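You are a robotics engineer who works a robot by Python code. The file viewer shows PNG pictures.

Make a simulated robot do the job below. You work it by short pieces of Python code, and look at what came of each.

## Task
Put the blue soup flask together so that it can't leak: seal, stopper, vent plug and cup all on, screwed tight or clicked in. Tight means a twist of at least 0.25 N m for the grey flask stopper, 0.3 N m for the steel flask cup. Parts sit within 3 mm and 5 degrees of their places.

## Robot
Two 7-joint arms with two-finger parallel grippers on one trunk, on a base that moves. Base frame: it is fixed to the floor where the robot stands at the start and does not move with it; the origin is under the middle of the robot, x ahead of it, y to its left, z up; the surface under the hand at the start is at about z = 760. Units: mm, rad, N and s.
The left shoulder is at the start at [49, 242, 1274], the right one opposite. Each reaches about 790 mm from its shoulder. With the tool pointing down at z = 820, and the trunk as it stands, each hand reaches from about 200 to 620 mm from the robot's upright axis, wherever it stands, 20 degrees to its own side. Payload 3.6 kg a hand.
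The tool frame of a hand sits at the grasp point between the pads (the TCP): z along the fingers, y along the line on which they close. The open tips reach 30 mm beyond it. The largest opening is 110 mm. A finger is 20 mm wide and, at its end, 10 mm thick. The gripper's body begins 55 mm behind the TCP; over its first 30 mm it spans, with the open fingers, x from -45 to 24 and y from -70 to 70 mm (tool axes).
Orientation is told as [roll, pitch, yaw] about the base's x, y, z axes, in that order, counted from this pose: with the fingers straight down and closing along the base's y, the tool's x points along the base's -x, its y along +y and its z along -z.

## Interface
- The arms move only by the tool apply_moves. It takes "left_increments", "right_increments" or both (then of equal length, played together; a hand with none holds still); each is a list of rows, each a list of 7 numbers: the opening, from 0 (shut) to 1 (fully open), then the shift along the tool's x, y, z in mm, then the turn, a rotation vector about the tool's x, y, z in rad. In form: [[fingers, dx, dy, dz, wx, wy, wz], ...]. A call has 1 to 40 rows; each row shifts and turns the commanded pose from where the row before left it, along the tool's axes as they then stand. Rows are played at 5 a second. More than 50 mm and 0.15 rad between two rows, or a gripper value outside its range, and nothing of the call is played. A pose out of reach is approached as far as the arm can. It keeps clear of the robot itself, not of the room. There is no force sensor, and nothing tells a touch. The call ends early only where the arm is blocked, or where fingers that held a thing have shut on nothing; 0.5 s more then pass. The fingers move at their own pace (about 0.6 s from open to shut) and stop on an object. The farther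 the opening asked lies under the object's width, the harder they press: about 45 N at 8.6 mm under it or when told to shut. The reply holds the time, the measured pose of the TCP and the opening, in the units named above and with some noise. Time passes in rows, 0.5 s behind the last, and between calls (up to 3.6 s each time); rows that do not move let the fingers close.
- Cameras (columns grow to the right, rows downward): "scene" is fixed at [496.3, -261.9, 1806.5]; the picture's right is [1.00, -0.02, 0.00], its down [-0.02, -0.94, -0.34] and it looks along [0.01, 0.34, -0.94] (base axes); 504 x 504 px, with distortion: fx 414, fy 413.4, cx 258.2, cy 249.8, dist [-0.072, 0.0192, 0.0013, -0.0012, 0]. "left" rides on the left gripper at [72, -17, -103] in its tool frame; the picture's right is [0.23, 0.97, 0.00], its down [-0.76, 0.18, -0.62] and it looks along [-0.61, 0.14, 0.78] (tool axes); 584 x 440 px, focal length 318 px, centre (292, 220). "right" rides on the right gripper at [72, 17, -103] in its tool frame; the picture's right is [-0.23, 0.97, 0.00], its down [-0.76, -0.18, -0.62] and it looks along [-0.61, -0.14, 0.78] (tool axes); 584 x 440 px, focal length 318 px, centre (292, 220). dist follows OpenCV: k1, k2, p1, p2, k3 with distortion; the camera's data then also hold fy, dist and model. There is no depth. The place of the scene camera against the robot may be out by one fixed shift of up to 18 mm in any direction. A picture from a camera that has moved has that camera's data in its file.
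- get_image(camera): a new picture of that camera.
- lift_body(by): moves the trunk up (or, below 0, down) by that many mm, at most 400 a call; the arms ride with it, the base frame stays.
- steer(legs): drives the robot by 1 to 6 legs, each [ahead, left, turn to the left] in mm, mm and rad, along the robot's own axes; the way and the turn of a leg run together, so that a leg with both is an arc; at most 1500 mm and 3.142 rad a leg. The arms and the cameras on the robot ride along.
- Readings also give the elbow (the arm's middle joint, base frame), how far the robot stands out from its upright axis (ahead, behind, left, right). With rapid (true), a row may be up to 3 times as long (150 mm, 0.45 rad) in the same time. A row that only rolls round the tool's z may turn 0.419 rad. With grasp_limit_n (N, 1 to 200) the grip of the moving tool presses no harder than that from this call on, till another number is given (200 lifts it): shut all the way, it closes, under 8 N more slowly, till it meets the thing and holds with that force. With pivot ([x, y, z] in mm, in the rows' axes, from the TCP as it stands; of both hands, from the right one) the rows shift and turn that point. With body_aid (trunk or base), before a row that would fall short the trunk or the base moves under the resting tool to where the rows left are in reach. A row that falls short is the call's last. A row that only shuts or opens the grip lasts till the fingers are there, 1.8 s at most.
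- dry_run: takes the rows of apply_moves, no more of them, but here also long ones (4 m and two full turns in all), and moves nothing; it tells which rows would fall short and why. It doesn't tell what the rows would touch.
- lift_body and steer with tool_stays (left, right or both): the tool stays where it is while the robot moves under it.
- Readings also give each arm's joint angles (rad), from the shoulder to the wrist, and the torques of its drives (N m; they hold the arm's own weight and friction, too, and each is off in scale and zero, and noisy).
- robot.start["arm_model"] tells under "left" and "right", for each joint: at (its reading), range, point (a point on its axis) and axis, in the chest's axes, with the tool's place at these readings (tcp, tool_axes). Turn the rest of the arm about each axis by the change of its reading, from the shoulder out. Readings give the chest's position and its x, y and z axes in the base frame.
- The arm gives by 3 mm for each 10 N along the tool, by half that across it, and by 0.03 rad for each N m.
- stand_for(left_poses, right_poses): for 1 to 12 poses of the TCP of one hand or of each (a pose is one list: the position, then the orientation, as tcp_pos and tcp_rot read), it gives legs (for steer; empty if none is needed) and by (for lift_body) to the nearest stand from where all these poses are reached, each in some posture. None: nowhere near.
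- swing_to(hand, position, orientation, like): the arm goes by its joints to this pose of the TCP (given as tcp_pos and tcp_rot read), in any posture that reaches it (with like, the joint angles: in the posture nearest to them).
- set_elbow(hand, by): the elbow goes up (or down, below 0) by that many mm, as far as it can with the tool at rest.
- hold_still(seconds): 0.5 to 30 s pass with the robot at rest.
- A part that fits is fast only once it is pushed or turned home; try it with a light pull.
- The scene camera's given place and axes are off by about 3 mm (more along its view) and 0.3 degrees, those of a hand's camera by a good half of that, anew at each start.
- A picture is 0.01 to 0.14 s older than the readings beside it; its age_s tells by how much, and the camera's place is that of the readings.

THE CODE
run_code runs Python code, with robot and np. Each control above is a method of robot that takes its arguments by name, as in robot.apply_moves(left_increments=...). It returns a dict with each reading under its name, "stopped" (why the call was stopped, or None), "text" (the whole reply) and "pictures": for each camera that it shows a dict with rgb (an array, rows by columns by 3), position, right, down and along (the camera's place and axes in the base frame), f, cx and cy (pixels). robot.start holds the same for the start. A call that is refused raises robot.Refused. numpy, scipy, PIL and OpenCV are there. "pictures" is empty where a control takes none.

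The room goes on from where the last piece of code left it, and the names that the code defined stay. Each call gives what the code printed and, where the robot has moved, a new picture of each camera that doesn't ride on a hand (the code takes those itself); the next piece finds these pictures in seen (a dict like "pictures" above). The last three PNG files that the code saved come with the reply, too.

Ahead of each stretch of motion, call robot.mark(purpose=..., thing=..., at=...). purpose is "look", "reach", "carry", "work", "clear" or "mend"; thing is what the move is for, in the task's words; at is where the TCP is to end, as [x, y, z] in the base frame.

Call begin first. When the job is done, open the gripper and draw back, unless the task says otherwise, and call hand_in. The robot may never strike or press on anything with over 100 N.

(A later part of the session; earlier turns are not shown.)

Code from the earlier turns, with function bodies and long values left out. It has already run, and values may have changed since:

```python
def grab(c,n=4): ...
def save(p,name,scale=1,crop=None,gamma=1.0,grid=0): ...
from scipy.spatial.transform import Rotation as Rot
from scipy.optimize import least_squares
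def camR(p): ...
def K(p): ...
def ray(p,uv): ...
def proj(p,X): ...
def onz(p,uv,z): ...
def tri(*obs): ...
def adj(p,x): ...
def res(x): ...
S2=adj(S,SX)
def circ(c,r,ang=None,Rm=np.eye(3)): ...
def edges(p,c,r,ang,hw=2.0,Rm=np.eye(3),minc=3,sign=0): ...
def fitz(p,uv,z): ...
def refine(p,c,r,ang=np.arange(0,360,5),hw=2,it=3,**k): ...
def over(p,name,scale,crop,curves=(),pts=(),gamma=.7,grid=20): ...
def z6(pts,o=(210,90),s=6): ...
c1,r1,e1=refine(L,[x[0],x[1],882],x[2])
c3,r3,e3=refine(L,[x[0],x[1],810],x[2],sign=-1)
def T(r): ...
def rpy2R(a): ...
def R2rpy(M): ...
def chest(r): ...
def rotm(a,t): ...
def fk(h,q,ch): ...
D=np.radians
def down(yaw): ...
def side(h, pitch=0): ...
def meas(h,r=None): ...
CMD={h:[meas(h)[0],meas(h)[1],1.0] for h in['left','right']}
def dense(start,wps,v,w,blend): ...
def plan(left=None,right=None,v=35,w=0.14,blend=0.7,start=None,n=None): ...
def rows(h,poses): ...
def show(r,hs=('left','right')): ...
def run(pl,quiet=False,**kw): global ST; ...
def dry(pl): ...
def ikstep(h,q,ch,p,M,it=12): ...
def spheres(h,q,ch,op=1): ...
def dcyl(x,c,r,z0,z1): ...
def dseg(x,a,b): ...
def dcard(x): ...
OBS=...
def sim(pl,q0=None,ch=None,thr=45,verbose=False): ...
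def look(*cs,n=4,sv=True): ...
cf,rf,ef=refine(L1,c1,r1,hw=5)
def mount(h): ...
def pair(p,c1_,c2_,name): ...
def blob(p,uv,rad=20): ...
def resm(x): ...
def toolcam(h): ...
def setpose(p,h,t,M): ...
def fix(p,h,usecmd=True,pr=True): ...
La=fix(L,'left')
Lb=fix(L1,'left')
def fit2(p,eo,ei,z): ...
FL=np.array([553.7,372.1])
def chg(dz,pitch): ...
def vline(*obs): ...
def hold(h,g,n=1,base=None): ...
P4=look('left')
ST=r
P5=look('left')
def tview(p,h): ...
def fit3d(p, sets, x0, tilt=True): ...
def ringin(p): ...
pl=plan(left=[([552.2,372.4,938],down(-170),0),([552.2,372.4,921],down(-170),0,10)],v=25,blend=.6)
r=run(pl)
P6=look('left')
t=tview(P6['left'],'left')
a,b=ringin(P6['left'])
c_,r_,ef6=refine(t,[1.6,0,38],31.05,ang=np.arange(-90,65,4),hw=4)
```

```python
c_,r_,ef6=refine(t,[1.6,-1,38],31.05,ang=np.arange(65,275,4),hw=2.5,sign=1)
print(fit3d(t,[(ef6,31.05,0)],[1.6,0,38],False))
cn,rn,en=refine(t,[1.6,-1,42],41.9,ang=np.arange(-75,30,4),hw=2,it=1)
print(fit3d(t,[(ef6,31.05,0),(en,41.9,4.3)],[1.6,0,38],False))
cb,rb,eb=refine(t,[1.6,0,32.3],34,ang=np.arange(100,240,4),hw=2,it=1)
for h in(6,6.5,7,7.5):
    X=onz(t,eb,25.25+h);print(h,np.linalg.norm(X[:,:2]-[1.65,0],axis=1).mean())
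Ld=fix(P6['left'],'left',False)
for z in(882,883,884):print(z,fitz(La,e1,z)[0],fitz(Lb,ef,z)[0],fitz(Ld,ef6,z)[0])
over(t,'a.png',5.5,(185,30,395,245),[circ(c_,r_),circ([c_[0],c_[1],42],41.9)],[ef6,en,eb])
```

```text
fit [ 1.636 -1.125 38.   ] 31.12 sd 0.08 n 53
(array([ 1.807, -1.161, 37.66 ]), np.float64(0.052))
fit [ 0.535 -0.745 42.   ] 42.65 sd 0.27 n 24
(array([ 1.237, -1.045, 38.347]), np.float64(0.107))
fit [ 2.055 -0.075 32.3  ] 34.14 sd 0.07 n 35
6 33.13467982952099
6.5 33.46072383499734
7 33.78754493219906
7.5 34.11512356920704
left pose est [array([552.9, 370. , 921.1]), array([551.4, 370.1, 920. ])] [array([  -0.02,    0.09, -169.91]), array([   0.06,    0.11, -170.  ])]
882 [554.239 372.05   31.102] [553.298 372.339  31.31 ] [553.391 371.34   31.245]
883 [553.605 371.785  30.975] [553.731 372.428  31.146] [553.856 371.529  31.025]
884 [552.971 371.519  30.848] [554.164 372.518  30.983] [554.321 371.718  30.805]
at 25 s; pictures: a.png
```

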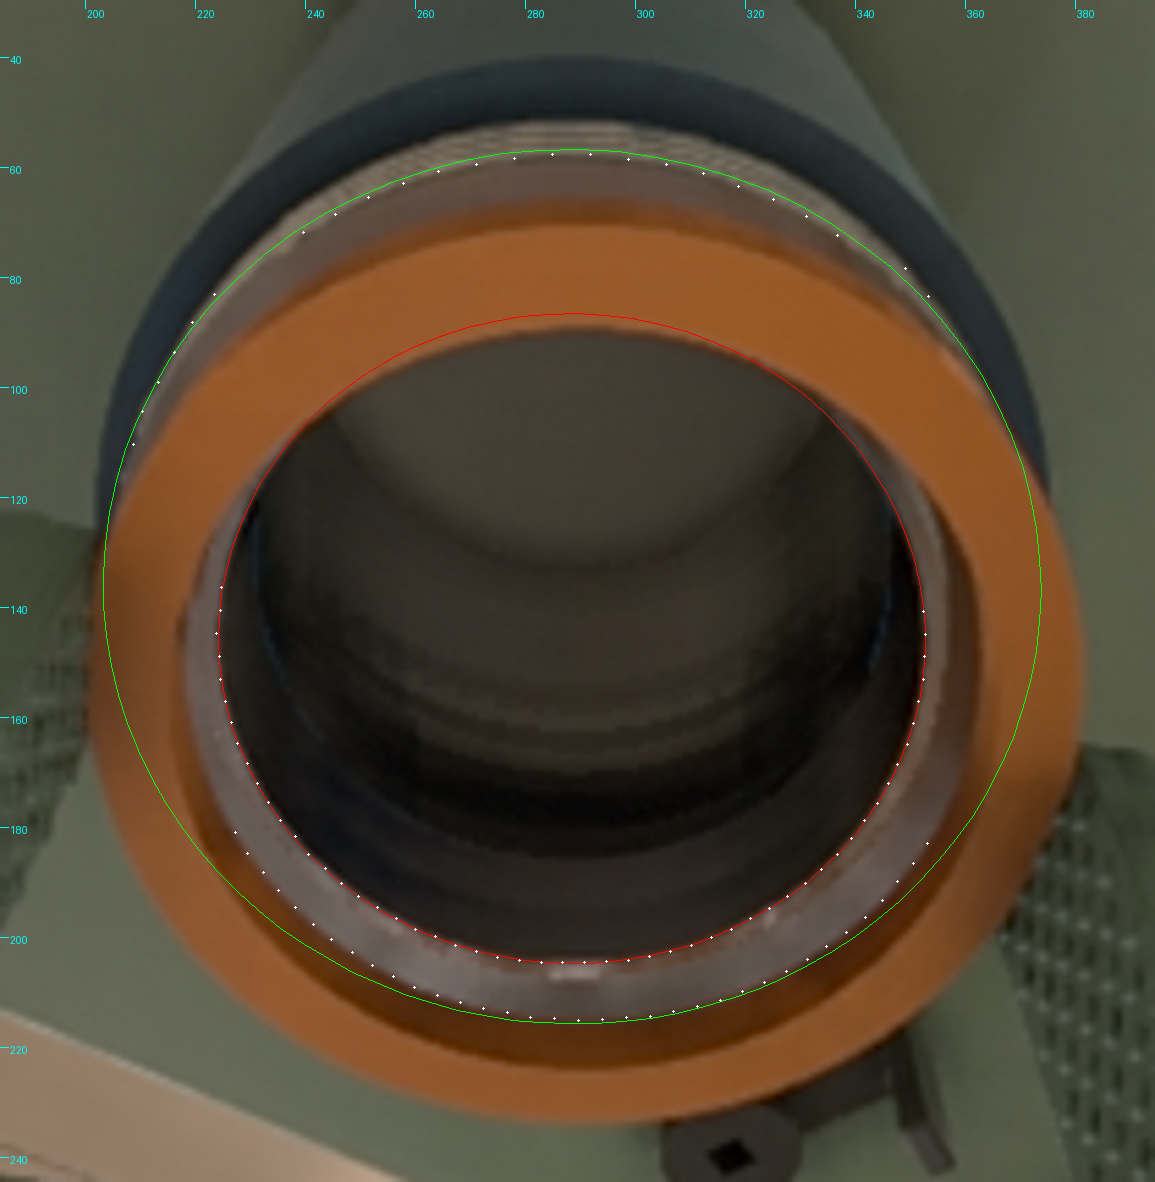

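```python
def rel(h,d,g=None,w=(0,0,0),base=None):
    b=base or CMD[h];return [b[0]+b[1]@np.array(d,float),b[1]@Rot.from_rotvec(w).as_matrix(),b[2] if g is None else g]
pl={'left':[rel('left',[.1,-1.15,z]) for z in(1,2.5,4,5.5,7,8.5,10,11)]}
r=run(pl)
P7=look('left',sv=False);t=tview(P7['left'],'left')
_,_,a=refine(t,[1.6,0,25],41.05,ang=np.arange(90,255,4),hw=3);_,_,b=refine(t,[1.6,0,25],34,ang=np.arange(-60,40,4),hw=2,it=1)
print(fit3d(t,[(a,41.05,0),(b,34,0)],[0,0,25]))
c_,r_,ef7=refine(t,[1.6,0,28],31.05,ang=np.arange(65,275,4),hw=2.5,sign=1)
print(fit3d(t,[(ef7,31.05,0)],[1.6,0,28],False))
over(t,'a.png',5.5,(185,30,395,245),[],[ef7,a,b])
```

```text
t 26.5 stopped None chest [29.0, -1.0, 1274.1] [0.9968, 0.0, -0.0802]
left [552.2 370.4 913.4] [   0.1    0.2 -170. ] w 81.0 err [ 0.1 -3.1  3.4] [-0.    -0.003  0.   ] elbow [299.5, 424.8, 1236.9]
   q [1.543, 0.716, -2.016, 1.068, 2.112, -1.269, -2.292] tau [15.27, 1.87, 3.4, -1.36, -0.12, -0.26, -0.22]
fit [ 1.3   0.07 25.  ] 40.61 sd 0.11 n 42
fit [ 2.191 -0.097 25.   ] 33.73 sd 0.05 n 25
(array([ 1.535,  0.033, 25.898, -0.004, -0.016]), np.float64(0.052))
fit [ 2.165  0.082 28.   ] 30.69 sd 0.06 n 53
(array([ 1.344,  0.271, 29.563]), np.float64(0.031))
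at 27 s; pictures: scene, a.png
```

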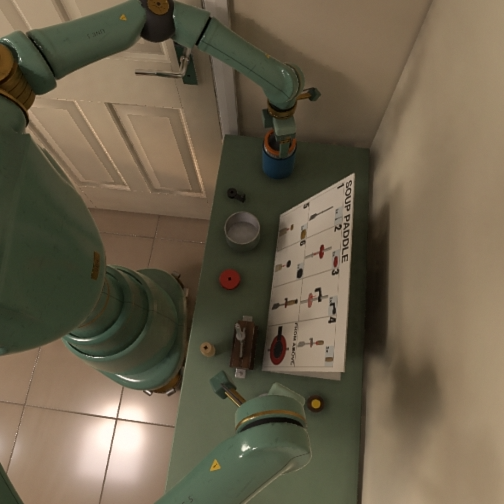

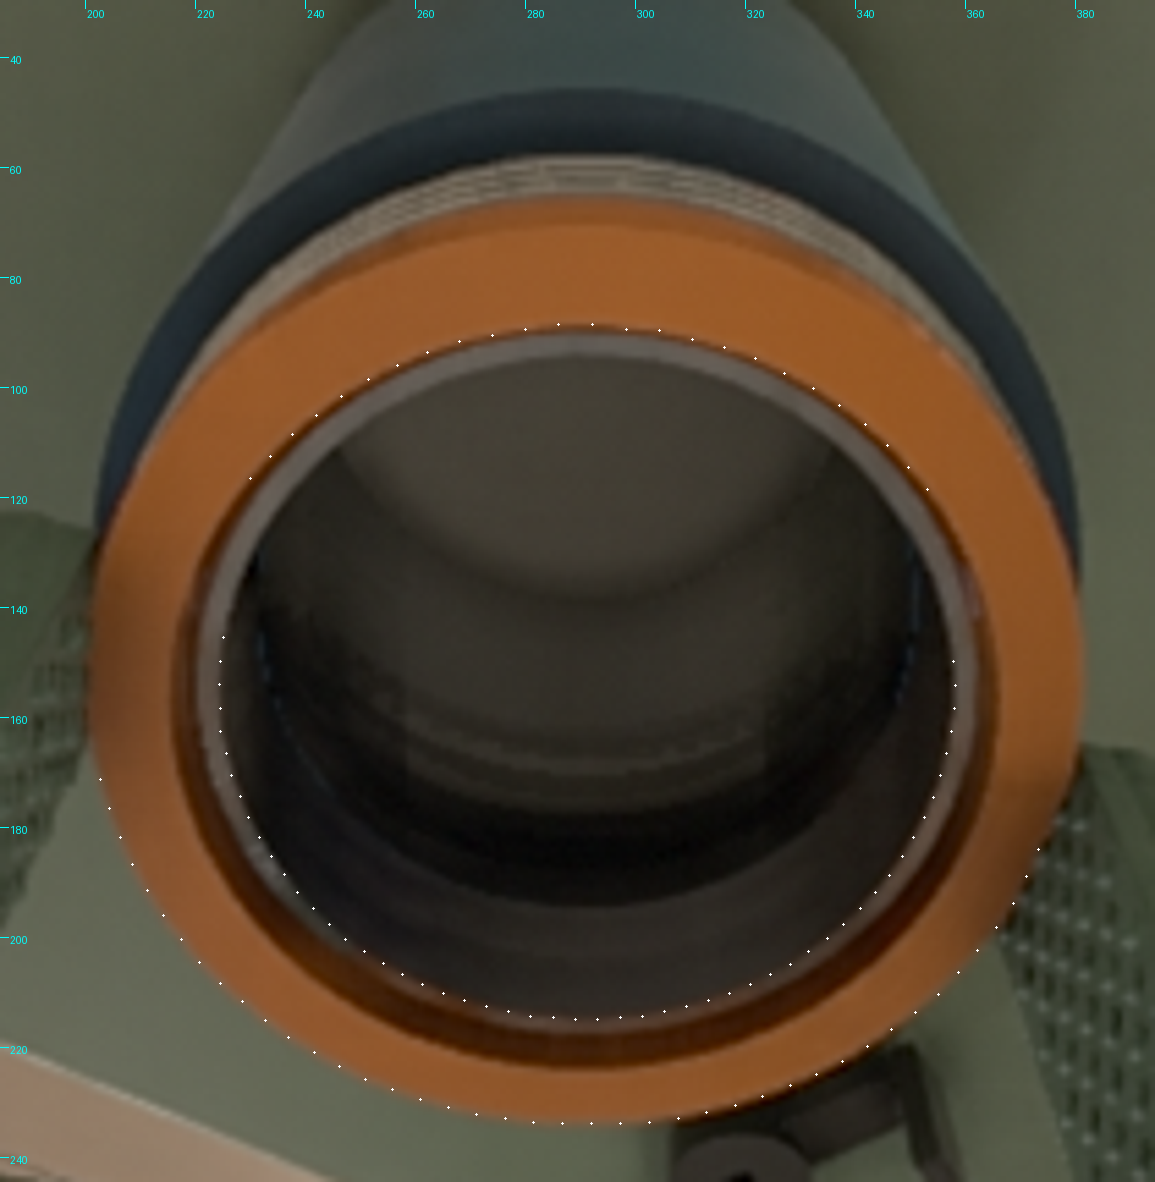

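```python
for p,e,ang in((La,e1,np.arange(-30,95,4)),(Lb,ef,np.arange(125,225,4))):
    c=fitz(p,e,883)[0]
    en=edges(p,[c[0],c[1],879],41.9,ang,2.5)
    en2=edges(p,[c[0],c[1],879],41.9,(np.arange(150,260,4) if p is La else np.arange(-85,10,4)),1.5)
    for z in(878,878.5,879,879.5,880):
        print(z,[np.median(np.linalg.norm(onz(p,x,z)[:,:2]-c[:2],axis=1)).round(2) for x in(en,en2)])
c_,r_,ef7=refine(t,[1.4,0.2,29.5],31.05,ang=np.arange(0,360,4),hw=1.5,sign=1);print(fit3d(t,[(ef7,31.05,0)],[1.6,0,28]))
_,_,a=refine(t,[1.6,0,25.5],41,ang=np.r_[np.arange(90,255,4),np.arange(-60,40,4)],hw=1.5,sign=-1);print(fit3d(t,[(a,41.05,0)],[1.6,0,25]))
_,_,b=refine(t,[1.6,0,25.5],34,ang=np.arange(0,360,4),hw=1.5,sign=1);print(fit3d(t,[(b,34,0)],[1.6,0,25]))
```

```text
878 [np.float64(43.09), np.float64(40.66)]
878.5 [np.float64(42.73), np.float64(40.85)]
879 [np.float64(42.38), np.float64(41.04)]
879.5 [np.float64(42.03), np.float64(41.23)]
880 [np.float64(41.66), np.float64(41.44)]
878 [np.float64(42.67), np.float64(41.75)]
878.5 [np.float64(42.37), np.float64(41.7)]
879 [np.float64(42.06), np.float64(41.61)]
879.5 [np.float64(41.76), np.float64(41.59)]
880 [np.float64(41.44), np.float64(41.58)]
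fit [ 1.433  0.259 29.5  ] 31.07 sd 0.08 n 90
(array([ 1.401,  0.255, 29.631, -0.003, -0.005]), np.float64(0.044))
fit [ 1.219 -0.043 25.5  ] 41.12 sd 0.16 n 49
(array([ 1.223,  0.136, 25.75 ,  0.007, -0.011]), np.float64(0.051))
fit [ 1.497  0.058 25.5  ] 34.22 sd 0.08 n 90
(array([ 1.887, -0.015, 24.891,  0.   , -0.007]), np.float64(0.044))
at 27 s; pictures: none, as the robot has not moved
```

```python
CUP=np.array([449.5,152.5])
for z in(818,820,822,824): print(z,fitz(La,e3,z)[0])
OBS['flask']=lambda x:dcyl(x,FL,45.5,760,887)
def rollz(M,a): return M@Rot.from_rotvec([0,0,D(a)]).as_matrix()
HO=np.array([450,40,1170.])
for yaw,roll in((-170,-90),(-90,180),(0,90),(-130,-135)):
    print('--- yaw',yaw,'roll',roll)
    pl=plan(left=[([552,372,960],down(-170),1),([*CUP,930],down(yaw),1),([*CUP,824],down(yaw),1),([*CUP,900],down(yaw),.85),(HO,rollz(side(-90),roll),.85)])
    q=sim(pl,thr=30)
    st={'left':pl['left'][-1]}
    pl2=plan(left=[(HO+[0,60,0],rollz(side(-90),roll),1),([440,200,1020],rollz(side(-45),roll/2),1),([440,330,870],side(12),1),([540,369,832],side(12),1)],start=st)
    sim(pl2,q,thr=30)
for roll in(0,90,-90,180):
    print('R roll',roll)
    pl=plan(right=[(HO+[0,-130,0],rollz(side(90),roll),1),(HO+[0,-70,0],rollz(side(90),roll),1)]);sim(pl)
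```

```text
818 [449.806 151.587  46.568]
820 [449.478 152.595  46.266]
822 [449.149 153.602  45.965]
824 [448.82  154.609  45.663]
--- yaw -170 roll -90
left 29 rows; ikerr 0.0 q [ 1.08  0.79 -1.14  1.82  2.84 -0.76 -2.79] elbow [ 255.  444. 1154.] {'wall': (26, 'upper', 22), 'flask': (-7, 'finger', 0), 'cup': (1, 'finger', 13), 'hook': (29, 'finger', 12)}
   qmin [ 1.08  0.44 -2.16  1.05  1.73 -1.34 -2.79] qmax [ 1.71  0.88 -1.14  1.85  2.84 -0.74 -1.46]
left 26 rows; ikerr 665.5 q [ 0.71 -0.36  1.62  1.09  1.6  -1.19 -3.  ] elbow [ 226.  158. 1028.] {'wall': (8, 'upper', 5), 'hook': (-10, 'body', 24), 'flask': (-27, 'finger', 23), 'table': (-11, 'cam', 25)}
   qmin [-0.22 -0.4  -1.14  1.09  1.49 -1.55 -3.  ] qmax [ 1.08  1.    1.62  2.04  2.86 -0.36 -2.77]
--- yaw -90 roll 180
left 32 rows; ikerr 0.7 q [ 1.1   0.8  -1.17  1.82  2.86 -0.75 -1.25] elbow [ 256.  445. 1158.] {'wall': (27, 'upper', 26), 'flask': (-7, 'finger', 0), 'cup': (0, 'finger', 16)}
   qmin [ 1.1   0.35 -2.35  1.05  1.81 -1.34 -2.3 ] qmax [ 1.81  0.87 -1.17  1.83  2.86 -0.73 -0.12]
left 34 rows; ikerr 1.9 q [ 0.2  -0.02  0.36  1.09  2.86 -0.46  0.43] elbow [111. 246. 966.] {'wall': (27, 'upper', 3), 'hook': (4, 'body', 33), 'flask': (2, 'finger', 31), 'table': (25, 'box', 33)}
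   qmin [-0.24 -0.09 -1.16  1.09  2.86 -0.93 -1.24] qmax [ 1.09  0.89  0.36  1.99  2.86 -0.28  0.43]
--- yaw 0 roll 90
left 43 rows; ikerr 1.0 q [ 1.1   0.8  -1.17  1.82  2.86 -0.75  0.32] elbow [ 256.  445. 1158.] {'wall': (28, 'upper', 38), 'flask': (-7, 'finger', 0), 'cup': (0, 'finger', 27), 'hook': (29, 'finger', 27)}
   qmin [ 1.1   0.23 -2.57  1.05  1.94 -1.35 -2.3 ] qmax [ 1.96  0.87 -1.17  1.83  2.86 -0.68  1.35]
left 26 rows; ikerr 1.4 q [ 0.2  -0.02  0.36  1.09  2.86 -0.46  0.43] elbow [111. 246. 966.] {'wall': (16, 'upper', 6), 'hook': (4, 'body', 24), 'flask': (2, 'finger', 23), 'table': (25, 'box', 25)}
   qmin [-0.27 -0.08 -1.16  1.09  2.86 -0.89  0.33] qmax [ 1.09  0.97  0.36  2.    2.86 -0.26  0.43]
--- yaw -130 roll -135
left 29 rows; ikerr 0.3 q [ 1.1   0.8  -1.17  1.82  2.86 -0.75 -2.03] elbow [ 256.  445. 1158.] {'wall': (26, 'upper', 23), 'flask': (-7, 'finger', 0), 'cup': (1, 'finger', 13)}
   qmin [ 1.1   0.4  -2.25  1.05  1.76 -1.33 -2.3 ] qmax [ 1.75  0.88 -1.17  1.84  2.86 -0.73 -0.79]
left 30 rows; ikerr 39.3 q [ 0.19  0.    0.33  1.09 -0.42  0.45 -3.  ] elbow [110. 251. 966.] {'wall': (-3, 'upper', 8), 'hook': (4, 'body', 29), 'flask': (2, 'finger', 27), 'table': (25, 'wrist', 29)}
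   qmin [-0.29 -0.05 -1.16  1.09 -0.42 -0.89 -3.  ] qmax [ 1.09  1.09  0.33  2.05  2.86  0.45 -1.98]
R roll 0
right 19 rows; ikerr 0.0 q [ 1.07  0.76 -1.13  1.82 -0.74  0.73 -1.57] elbow [ 260. -438. 1149.] {'rod': (43, 'box', 15)}
   qmin [ 1.05  0.76 -1.77  1.49 -2.02  0.73 -2.55] qmax [ 1.92  0.92 -1.09  1.82 -0.72  1.92 -1.57]
R roll 90
right 26 rows; ikerr 0.0 q [ 1.17  0.78 -1.26  1.82 -0.58  0.69 -0.11] elbow [ 266. -443. 1168.] {'rod': (14, 'body', 22)}
   qmin [ 1.14  0.64 -1.78  1.1  -2.02  0.69 -2.55] qmax [ 1.92  0.9  -1.21  1.82 -0.57  2.34 -0.11]
R roll -90
right 17 rows; ikerr 13.9 q [ 0.88  0.66 -0.86  1.82 -1.09  0.88 -2.96] elbow [ 248. -417. 1105.] {'rod': (14, 'finger', 10)}
   qmin [ 0.85  0.66 -1.77  1.6  -2.02  0.88 -3.  ] qmax [ 1.92  1.07 -0.8   1.85 -0.9   1.91 -2.5 ]
R roll 180
right 23 rows; ikerr 442.3 q [ 0.65  0.41 -0.47  1.82 -1.58  1.23 -3.  ] elbow [ 228. -355. 1042.] {'rod': (14, 'body', 19)}
   qmin [ 0.58  0.41 -1.77  1.61 -2.02  0.63 -3.  ] qmax [ 1.92  1.21 -0.33  2.11 -1.43  1.91 -2.53]
at 27 s; pictures: none, as the robot has not moved
```

```python
def wrap(a): return (a+np.pi)%(2*np.pi)-np.pi
def swivel(h,pts):
    s,e,w=pts[1],pts[3],pts[5];u=(w-s)/np.linalg.norm(w-s);o=np.cross([0,0,1],u)*(1 if h=='left' else -1);o/=np.linalg.norm(o);up=np.array([0,0,1])-u*u[2];up/=np.linalg.norm(up)
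    return np.arctan2((e-s)@up,(e-s)@o)
def iks(h,p,M,sw,ch):
    W=np.array(p)-190*M[:,2]
    def f(x):
        pts=fk(h,np.r_[x,0,0,0],ch)[2];return np.r_[pts[5]-W,100*wrap(swivel(h,pts)-D(sw))]
    a=least_squares(f,[1,.6,-1,1.3]);out=[]
    for s in(-1,1):
        best=None
        for q5 in(-2,0,2):
            o=least_squares(lambda x:Rot.from_matrix(fk(h,np.r_[a.x,x],ch)[1]@M.T).as_rotvec(),[q5,s,0],bounds=([-9,min(0,s*3.14),-9],[9,max(0,s*3.14),9]))
            if best is None or o.cost<best.cost:best=o
            if o.cost<1e-8:break
        out.append(wrap(best.x))
    return a.x,out,fk(h,np.r_[a.x,0,0,0],ch)[2][3]
def table(h,p,M,ch,sws=(-75,-50,-25,0,25)):
    for sw in sws:
        a,o,e=iks(h,p,M,sw,ch);print('  sw',sw,a.round(2),o[0].round(2),o[1].round(2),e.round())
ch=chest(ST)
for hd in(0,25):
    print('home',hd);table('left',[542,369,832],side(hd),ch)
for hd in(-25,0,20):
    print('work',hd);table('left',[428,140,832],side(hd),ch)
for hd in(-110,-90,-70):
    print('HO',hd);table('left',HO,side(hd),ch)
```

```text
home 0
  sw -75 [0.18 0.18 0.17 1.03] [ 2.86 -0.55  0.68] [-0.56  0.55 -2.74] [108. 300. 971.]
  sw -50 [ 0.19  0.38 -0.22  1.03] [-2.6  -0.54  0.18] [0.26 0.54 3.05] [107. 351. 986.]
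  sw -25 [ 0.28  0.57 -0.65  1.03] [-1.9  -0.72 -0.09] [0.87 0.72 2.68] [ 126.  394. 1011.]
  sw 0 [ 0.48  0.7  -1.15  1.03] [-1.38 -0.97 -0.12] [1.24 0.97 2.51] [ 160.  421. 1042.]
  sw 25 [ 0.75  0.73 -1.71  1.03] [-0.94 -1.24 -0.  ] [1.52 1.24 2.45] [ 202.  427. 1073.]
home 25
  sw -75 [ 0.2   0.15 -0.08  1.06] [-1.92 -0.67 -0.62] [0.87 0.67 2.18] [115. 284. 970.]
  sw -50 [ 0.26  0.35 -0.48  1.06] [-1.4  -0.93 -0.65] [1.25 0.93 2.  ] [128. 334. 985.]
  sw -25 [ 0.41  0.51 -0.92  1.06] [-0.96 -1.2  -0.53] [1.52 1.2  1.95] [ 158.  372. 1010.]
  sw 0 [ 0.64  0.59 -1.43  1.06] [-0.54 -1.45 -0.34] [1.76 1.46 1.97] [ 198.  390. 1042.]
  sw 25 [ 0.89  0.57 -1.95  1.06] [-0.13 -1.66 -0.09] [2.01 1.66 2.05] [ 242.  385. 1073.]
work -25
  sw -75 [-0.14  0.19 -0.3   1.45] [ 3.   -0.47  0.47] [-0.38  0.47 -2.91] [  9. 290. 966.]
  sw -50 [-0.    0.43 -0.68  1.45] [-2.31 -0.55 -0.21] [0.55 0.55 2.65] [ 47. 355. 981.]
  sw -25 [ 0.25  0.6  -1.14  1.45] [-1.66 -0.84 -0.42] [1.04 0.85 2.28] [ 107.  396. 1007.]
  sw 0 [ 0.59  0.65 -1.68  1.45] [-1.2  -1.2  -0.36] [1.28 1.2  2.12] [ 176.  406. 1039.]
  sw 25 [ 0.9   0.55 -2.2   1.45] [-0.77 -1.57 -0.17] [1.45 1.57 2.05] [ 241.  383. 1071.]
work 0
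  sw -75 [-0.03  0.25 -0.7   1.44] [-1.64 -0.89 -0.77] [1.03 0.89 1.9 ] [ 36. 299. 965.]
  sw -50 [ 0.19  0.42 -1.11  1.44] [-1.18 -1.24 -0.71] [1.27 1.24 1.74] [ 95. 343. 980.]
  sw -25 [ 0.49  0.48 -1.58  1.44] [-0.75 -1.61 -0.52] [1.44 1.61 1.67] [ 164.  359. 1007.]
  sw 0 [ 0.79  0.41 -2.05  1.44] [-0.28 -1.96 -0.21] [1.58 1.96 1.65] [ 231.  342. 1039.]
  sw 25 [ 1.01  0.24 -2.46  1.44] [ 0.26 -2.28  0.19] [1.75 2.28 1.68] [ 282.  296. 1072.]
work 20
  sw -75 [ 0.12  0.16 -0.91  1.31] [-1.14 -1.47 -0.76] [1.16 1.47 1.54] [ 78. 269. 962.]
  sw -50 [ 0.35  0.28 -1.32  1.31] [-0.66 -1.82 -0.56] [1.34 1.82 1.44] [138. 299. 978.]
  sw -25 [ 0.62  0.29 -1.75  1.31] [-0.12 -2.17 -0.24] [1.5  2.17 1.38] [ 201.  301. 1006.]
  sw 0 [ 0.86  0.19 -2.16  1.31] [ 0.49 -2.48  0.19] [1.69 2.48 1.39] [ 255.  276. 1040.]
  sw 25 [ 1.04  0.01 -2.54  1.31] [ 1.06 -2.64  0.6 ] [2.01 2.64 1.55] [ 291.  228. 1074.]
HO -110
  sw -75 [ 0.74  0.14 -0.24  1.5 ] [ 2.59 -2.02  2.79] [-1.9   2.02 -1.7 ] [ 261.  278. 1045.]
  sw -50 [ 0.86  0.4  -0.6   1.5 ] [ 2.73 -1.65  2.46] [-1.4   1.65 -1.67] [ 272.  348. 1081.]
  sw -25 [ 1.1   0.6  -1.05  1.5 ] [ 3.01 -1.39  2.12] [-0.92  1.39 -1.81] [ 288.  396. 1143.]
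  sw 0 [ 1.44  0.67 -1.58  1.5 ] [-2.86 -1.27  1.75] [-0.43  1.27 -2.1 ] [ 305.  412. 1218.]
  sw 25 [ 1.78  0.59 -2.12  1.5 ] [-2.37 -1.33  1.43] [ 0.02  1.33 -2.46] [ 321.  394. 1294.]
HO -90
  sw -75 [ 0.56  0.19 -0.2   1.82] [ 2.18 -1.6   2.74] [-1.91  1.6  -1.35] [ 215.  293. 1013.]
  sw -50 [ 0.68  0.5  -0.52  1.82] [ 2.32 -1.17  2.47] [-1.46  1.17 -1.31] [ 228.  376. 1055.]
  sw -25 [ 0.96  0.74 -0.97  1.82] [ 2.67 -0.83  2.08] [-0.91  0.83 -1.49] [ 248.  433. 1128.]
  sw 0 [ 1.41  0.84 -1.58  1.82] [-2.95 -0.68  1.49] [-0.16  0.68 -2.01] [ 272.  453. 1217.]
  sw 25 [ 1.85  0.74 -2.19  1.82] [-2.22 -0.84  0.98] [ 0.49  0.84 -2.6 ] [ 294.  432. 1307.]
HO -70
  sw -75 [ 0.4   0.2  -0.21  2.09] [ 1.7  -1.25  2.83] [-2.13  1.25 -1.  ] [172. 296. 990.]
  sw -50 [ 0.53  0.54 -0.5   2.09] [ 1.72 -0.79  2.76] [-1.84  0.79 -0.79] [ 192.  388. 1037.]
  sw -25 [ 0.84  0.81 -0.94  2.09] [ 1.84 -0.33  2.59] [-1.47  0.33 -0.72] [ 221.  451. 1117.]
  sw 0 [ 1.38  0.92 -1.6   2.09] [-2.07 -0.16  0.31] [ 1.    0.16 -2.91] [ 252.  472. 1215.]
  sw 25 [ 1.9   0.79 -2.25  2.09] [-1.43 -0.6   0.09] [1.4  0.6  2.93] [ 281.  447. 1314.]
at 27 s; pictures: none, as the robot has not moved
```

```python
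robot.mark(purpose='clear',thing='seal',at=[552,372,950])
pl={'left':hold('left',.93,1)}
pl['left']+=plan(left=[([552,372,948],down(-170),.96)],start={'left':pl['left'][-1]},v=20,blend=.4)['left']
r=run(pl)
P8=look('left',sv=False);save(P8['left'],'a.png',4,(170,10,410,220),.7)
robot.mark(purpose='reach',thing='steel flask cup',at=[*CUP,826])
pl=plan(left=[([480,220,950],down(-163),1),([449.5,154,915],down(-160),1),([449.5,154,868],down(-160),1,22)]);sim(pl)
r=run(pl)
P9=look('left');Le=fix(P9['left'],'left',False)
c_,r_,ec9=refine(Le,[*CUP,821],46.2,ang=np.arange(100,290,4),hw=3,sign=-1)
for z in(818,820,822,824): print(z,fitz(La,e3,z)[0],fitz(Le,ec9,z)[0])
```

```text
t 28.1 stopped None chest [30.0, -0.0, 1274.8] [0.9968, 0.0, -0.0802]
left [550.6 368.6 948.4] [   0.1    0.2 -170. ] w 104.9 err [-1.4 -3.4  0.4] [-0.    -0.003  0.   ] elbow [293.5, 438.4, 1256.0]
   q [1.637, 0.75, -2.044, 1.154, 2.142, -1.326, -2.232] tau [17.08, 0.12, 4.88, -1.13, 0.1, -0.26, -0.14]
left 13 rows; ikerr 0.1 q [ 1.58  0.44 -2.2   1.59  1.77 -1.07 -1.31] elbow [ 339.  354. 1236.] {'wall': (31, 'body', 0), 'flask': (30, 'finger', 1), 'cup': (17, 'finger', 12)}
   qmin [ 1.58  0.44 -2.2   1.15  1.77 -1.33 -2.24] qmax [ 1.74  0.75 -2.04  1.68  2.15 -1.07 -1.29]
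t 31.0 stopped None chest [30.0, 0.1, 1275.1] [0.9968, 0.0, -0.0801]
left [450.7 151.3 868.4] [   0.     0.  -159.7] w 107.9 err [ 1.2 -2.7  0.4] [0.    0.    0.005] elbow [337.0, 356.9, 1229.3]
   q [1.546, 0.454, -2.147, 1.576, 1.754, -1.117, -1.299] tau [15.82, 0.92, 5.14, 0.27, -0.2, -0.21, -0.15]
left pose est [array([451. , 150.4, 867.9]), array([450.7, 151.3, 868.4])] [array([  -0.07,   -0.03, -159.91]), array([   0.  ,    0.  , -159.74])]
fit [449.126 152.242 821.   ] 45.83 sd 0.11 n 48
818 [449.806 151.587  46.568] [447.863 151.483  46.746]
820 [449.478 152.595  46.266] [448.705 151.989  46.138]
822 [449.149 153.602  45.965] [449.546 152.495  45.53 ]
824 [448.82  154.609  45.663] [450.388 153.002  44.922]
at 31 s; pictures: scene, a.png, left.png
```

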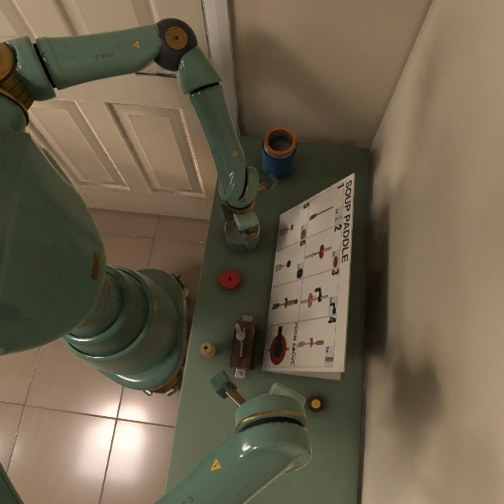

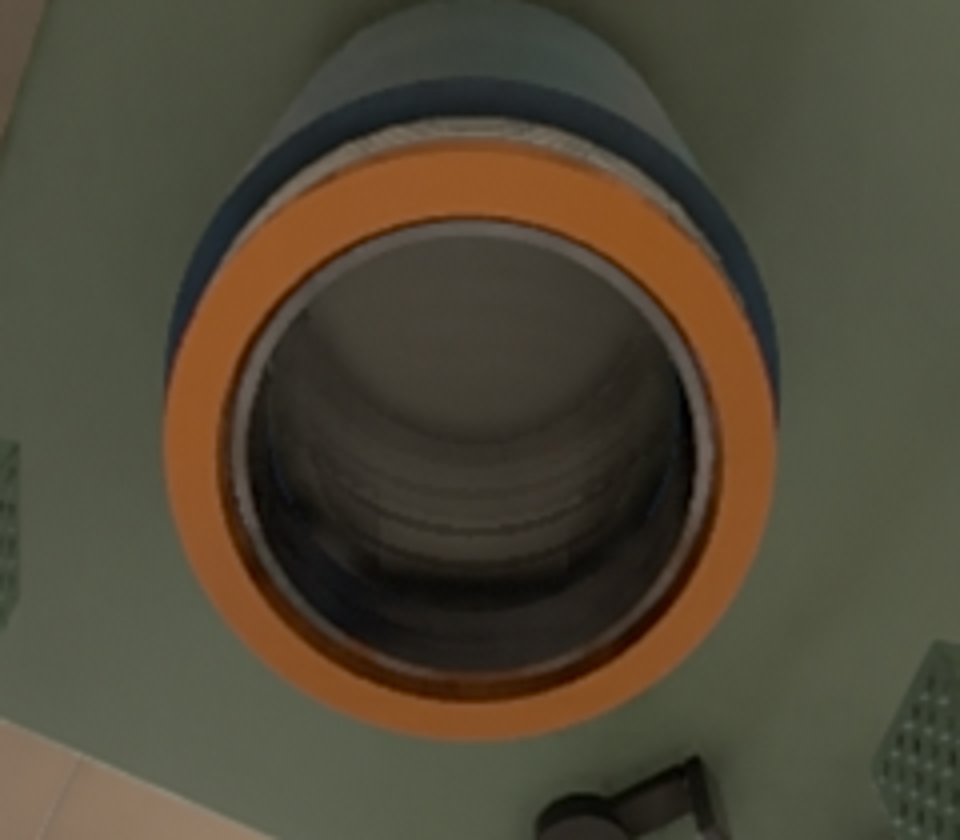

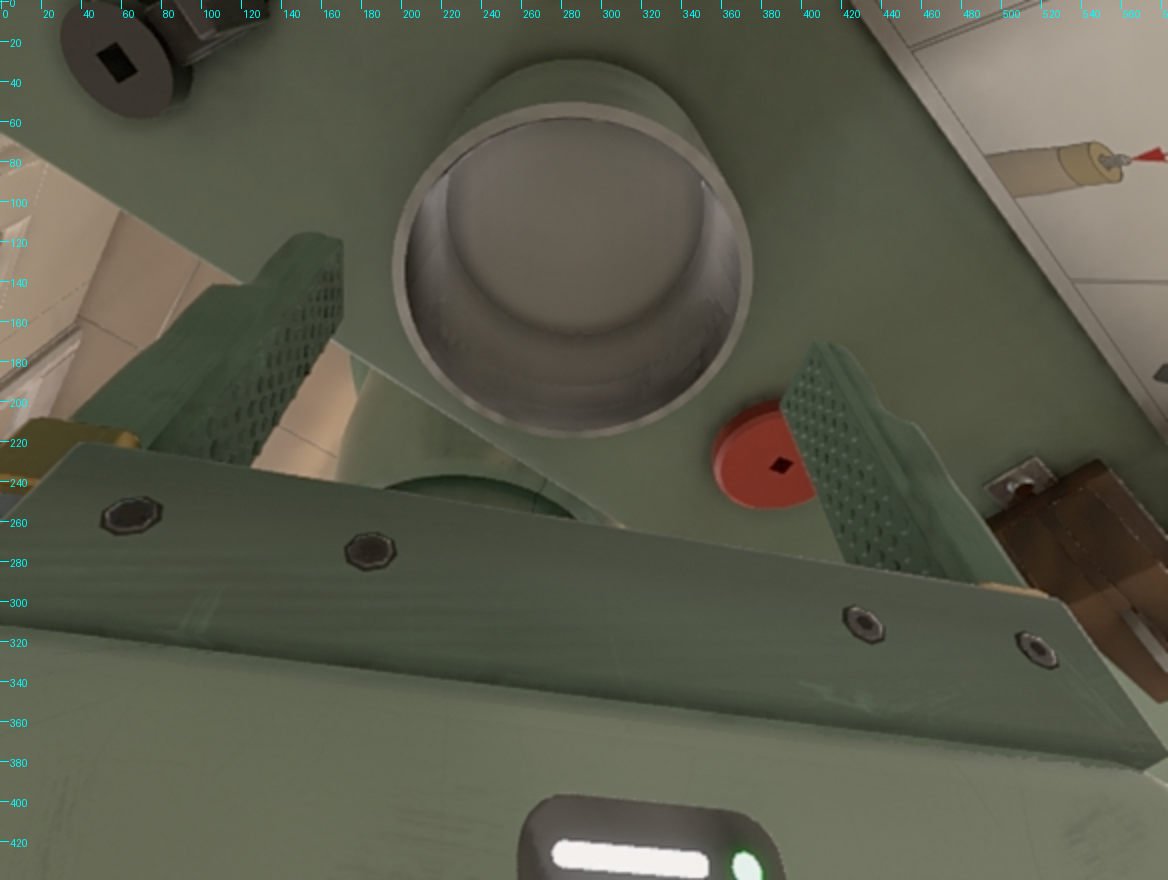

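```python
CMD['left'][0]=Le['T'][0].copy()
_,_,eci=refine(Le,[449,152.2,820.6],43,ang=np.arange(-60,100,4),hw=2,sign=1)
print('hook',tri((Le,(58.5,31)),(S2,(231.5,191.7))))
pl=plan(left=[([449,152.2,826],down(-160),.96)],v=16,blend=.5)
pl['left']+=hold('left',0,1,pl['left'][-1])
r=run(pl,grasp_limit_n=28)
P10=look('left',sv=False);t=tview(P10['left'],'left')
c_,r_,e=refine(t,[0,0,5.5],46,ang=np.r_[np.arange(-110,100,4)],hw=4,sign=-1);print(fit3d(t,[(e,46,0)],[0,0,5]))
OBS.pop('cup')
HO=np.array([450,50,1195.]);ML=rollz(side(-85,8),-105);dL=ML[:,2];MR=side(95,-8)
plH=plan(left=[([449,152.2,900],down(-160),0),(HO,ML,0)],right=[([500,-230,1160],side(70,30),1),(HO+dL*135,MR,1)])
sim(plH,thr=50);dry(plH)
print([round(np.linalg.norm(a[0]-b[0])) for a,b in zip(plH['left'],plH['right'])])
```

```text
fit [448.77  152.195 820.6  ] 43.16 sd 0.08 n 35
hook (array([417.368, 283.929, 767.425]), [array([-0.6, -0.2]), array([0. , 0.1])])
t 33.3 stopped None chest [29.9, -0.1, 1275.1] [0.9968, 0.0, -0.0801]
left [448.2 152.7 824.9] [  -0.1   -0.1 -159.7] w 91.5 err [-0.8  0.5 -1.1] [0.    0.002 0.005] elbow [333.1, 344.9, 1195.8]
   q [1.442, 0.421, -2.145, 1.471, 1.693, -1.059, -1.34] tau [16.5, 0.36, 5.15, 0.14, -0.01, -0.27, -0.19]
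fit [-0.108  0.305  5.5  ] 46.36 sd 0.37 n 48
(array([ 0.271,  0.154,  4.126, -0.021, -0.035]), np.float64(0.091))
left 22 rows; ikerr 0.1 q [ 1.27  0.88 -1.26  1.94  2.63 -0.61 -2.28] elbow [ 256.  465. 1200.] {'table': (36, 'finger', 0), 'wall': (18, 'upper', 16)}
   qmin [ 1.27  0.42 -2.14  1.47  1.69 -1.14 -2.28] qmax [ 1.65  0.92 -1.26  1.94  2.63 -0.61 -1.29]
right 22 rows; ikerr 0.0 q [ 0.96  0.77 -0.99  1.66 -0.66  1.08 -1.84] elbow [ 246. -442. 1134.] {'rod': (42, 'box', 21)}
   qmin [ 0.96  0.77 -1.77  1.52 -2.02  0.95 -2.54] qmax [ 1.92  1.16 -0.99  1.79 -0.66  1.91 -1.25]
every row is in reach
[557, 553, 542, 527, 509, 490, 470, 449, 429, 410, 390, 372, 353, 333, 305, 270, 235, 201, 170, 146, 136, 135]
at 33 s; pictures: scene
```

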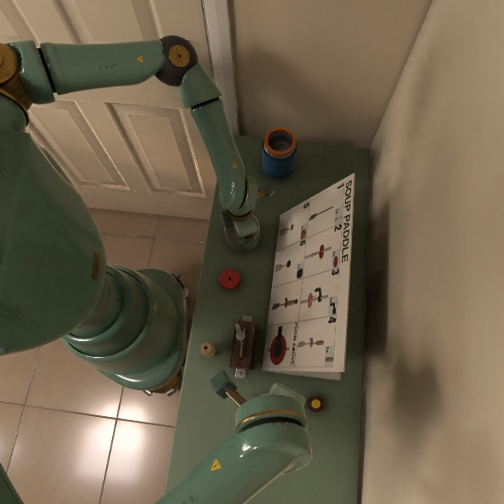

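```python
HO=np.array([490,25,1195.])
plH=plan(left=[([449,152.2,900],down(-160),0),(HO,ML,0)],right=[([505,-235,1160],side(70,30),1),(HO+dL*130,MR,1)])
sim(plH,thr=50)
robot.mark(purpose='carry',thing='steel flask cup (turn it over between the hands)',at=list(map(float,HO)))
r=run(plH)
P11=look('left','right');t=tview(P11['right'],'right')
over(t,'a.png',4,(150,0,430,250),[circ([0,0,65],46)])
```

```text
left 22 rows; ikerr 0.1 q [ 1.28  0.74 -1.24  1.76  2.61 -0.68 -2.25] elbow [ 286.  431. 1193.] {'table': (36, 'finger', 0), 'wall': (39, 'upper', 14)}
   qmin [ 1.28  0.42 -2.14  1.47  1.69 -1.14 -2.25] qmax [ 1.64  0.81 -1.24  1.8   2.61 -0.68 -1.29]
right 22 rows; ikerr 0.0 q [ 1.04  0.72 -1.    1.46 -0.69  1.25 -1.91] elbow [ 264. -429. 1142.] {}
   qmin [ 1.04  0.72 -1.77  1.46 -2.02  1.01 -2.54] qmax [ 1.92  1.16 -1.    1.74 -0.69  1.91 -1.28]
t 38.8 stopped None chest [28.6, -0.3, 1277.2] [0.9968, 0.0, -0.0797]
left [ 490.6   26.8 1195.9] [  81.6  -15.1 -172.7] w 91.5 err [0.6 1.8 0.9] [0.002 0.005 0.002] elbow [281.7, 428.0, 1177.5]
   q [1.21, 0.717, -1.134, 1.754, 2.508, -0.738, -2.149] tau [16.32, 1.45, 6.89, 2.19, 0.48, 0.39, -0.2]
right [ 503.  -102.9 1178.6] [-179.4   81.8   95.5] w 109.1 err [1.8 0.3 1.7] [ 0.003  0.002 -0.003] elbow [262.9, -428.4, 1141.9]
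   q [1.03, 0.712, -0.983, 1.452, -0.707, 1.257, -1.901] tau [19.63, 4.38, 7.99, 3.91, 1.22, 0.22, -0.02]
at 39 s; pictures: scene, left.png, right.png, a.png
```

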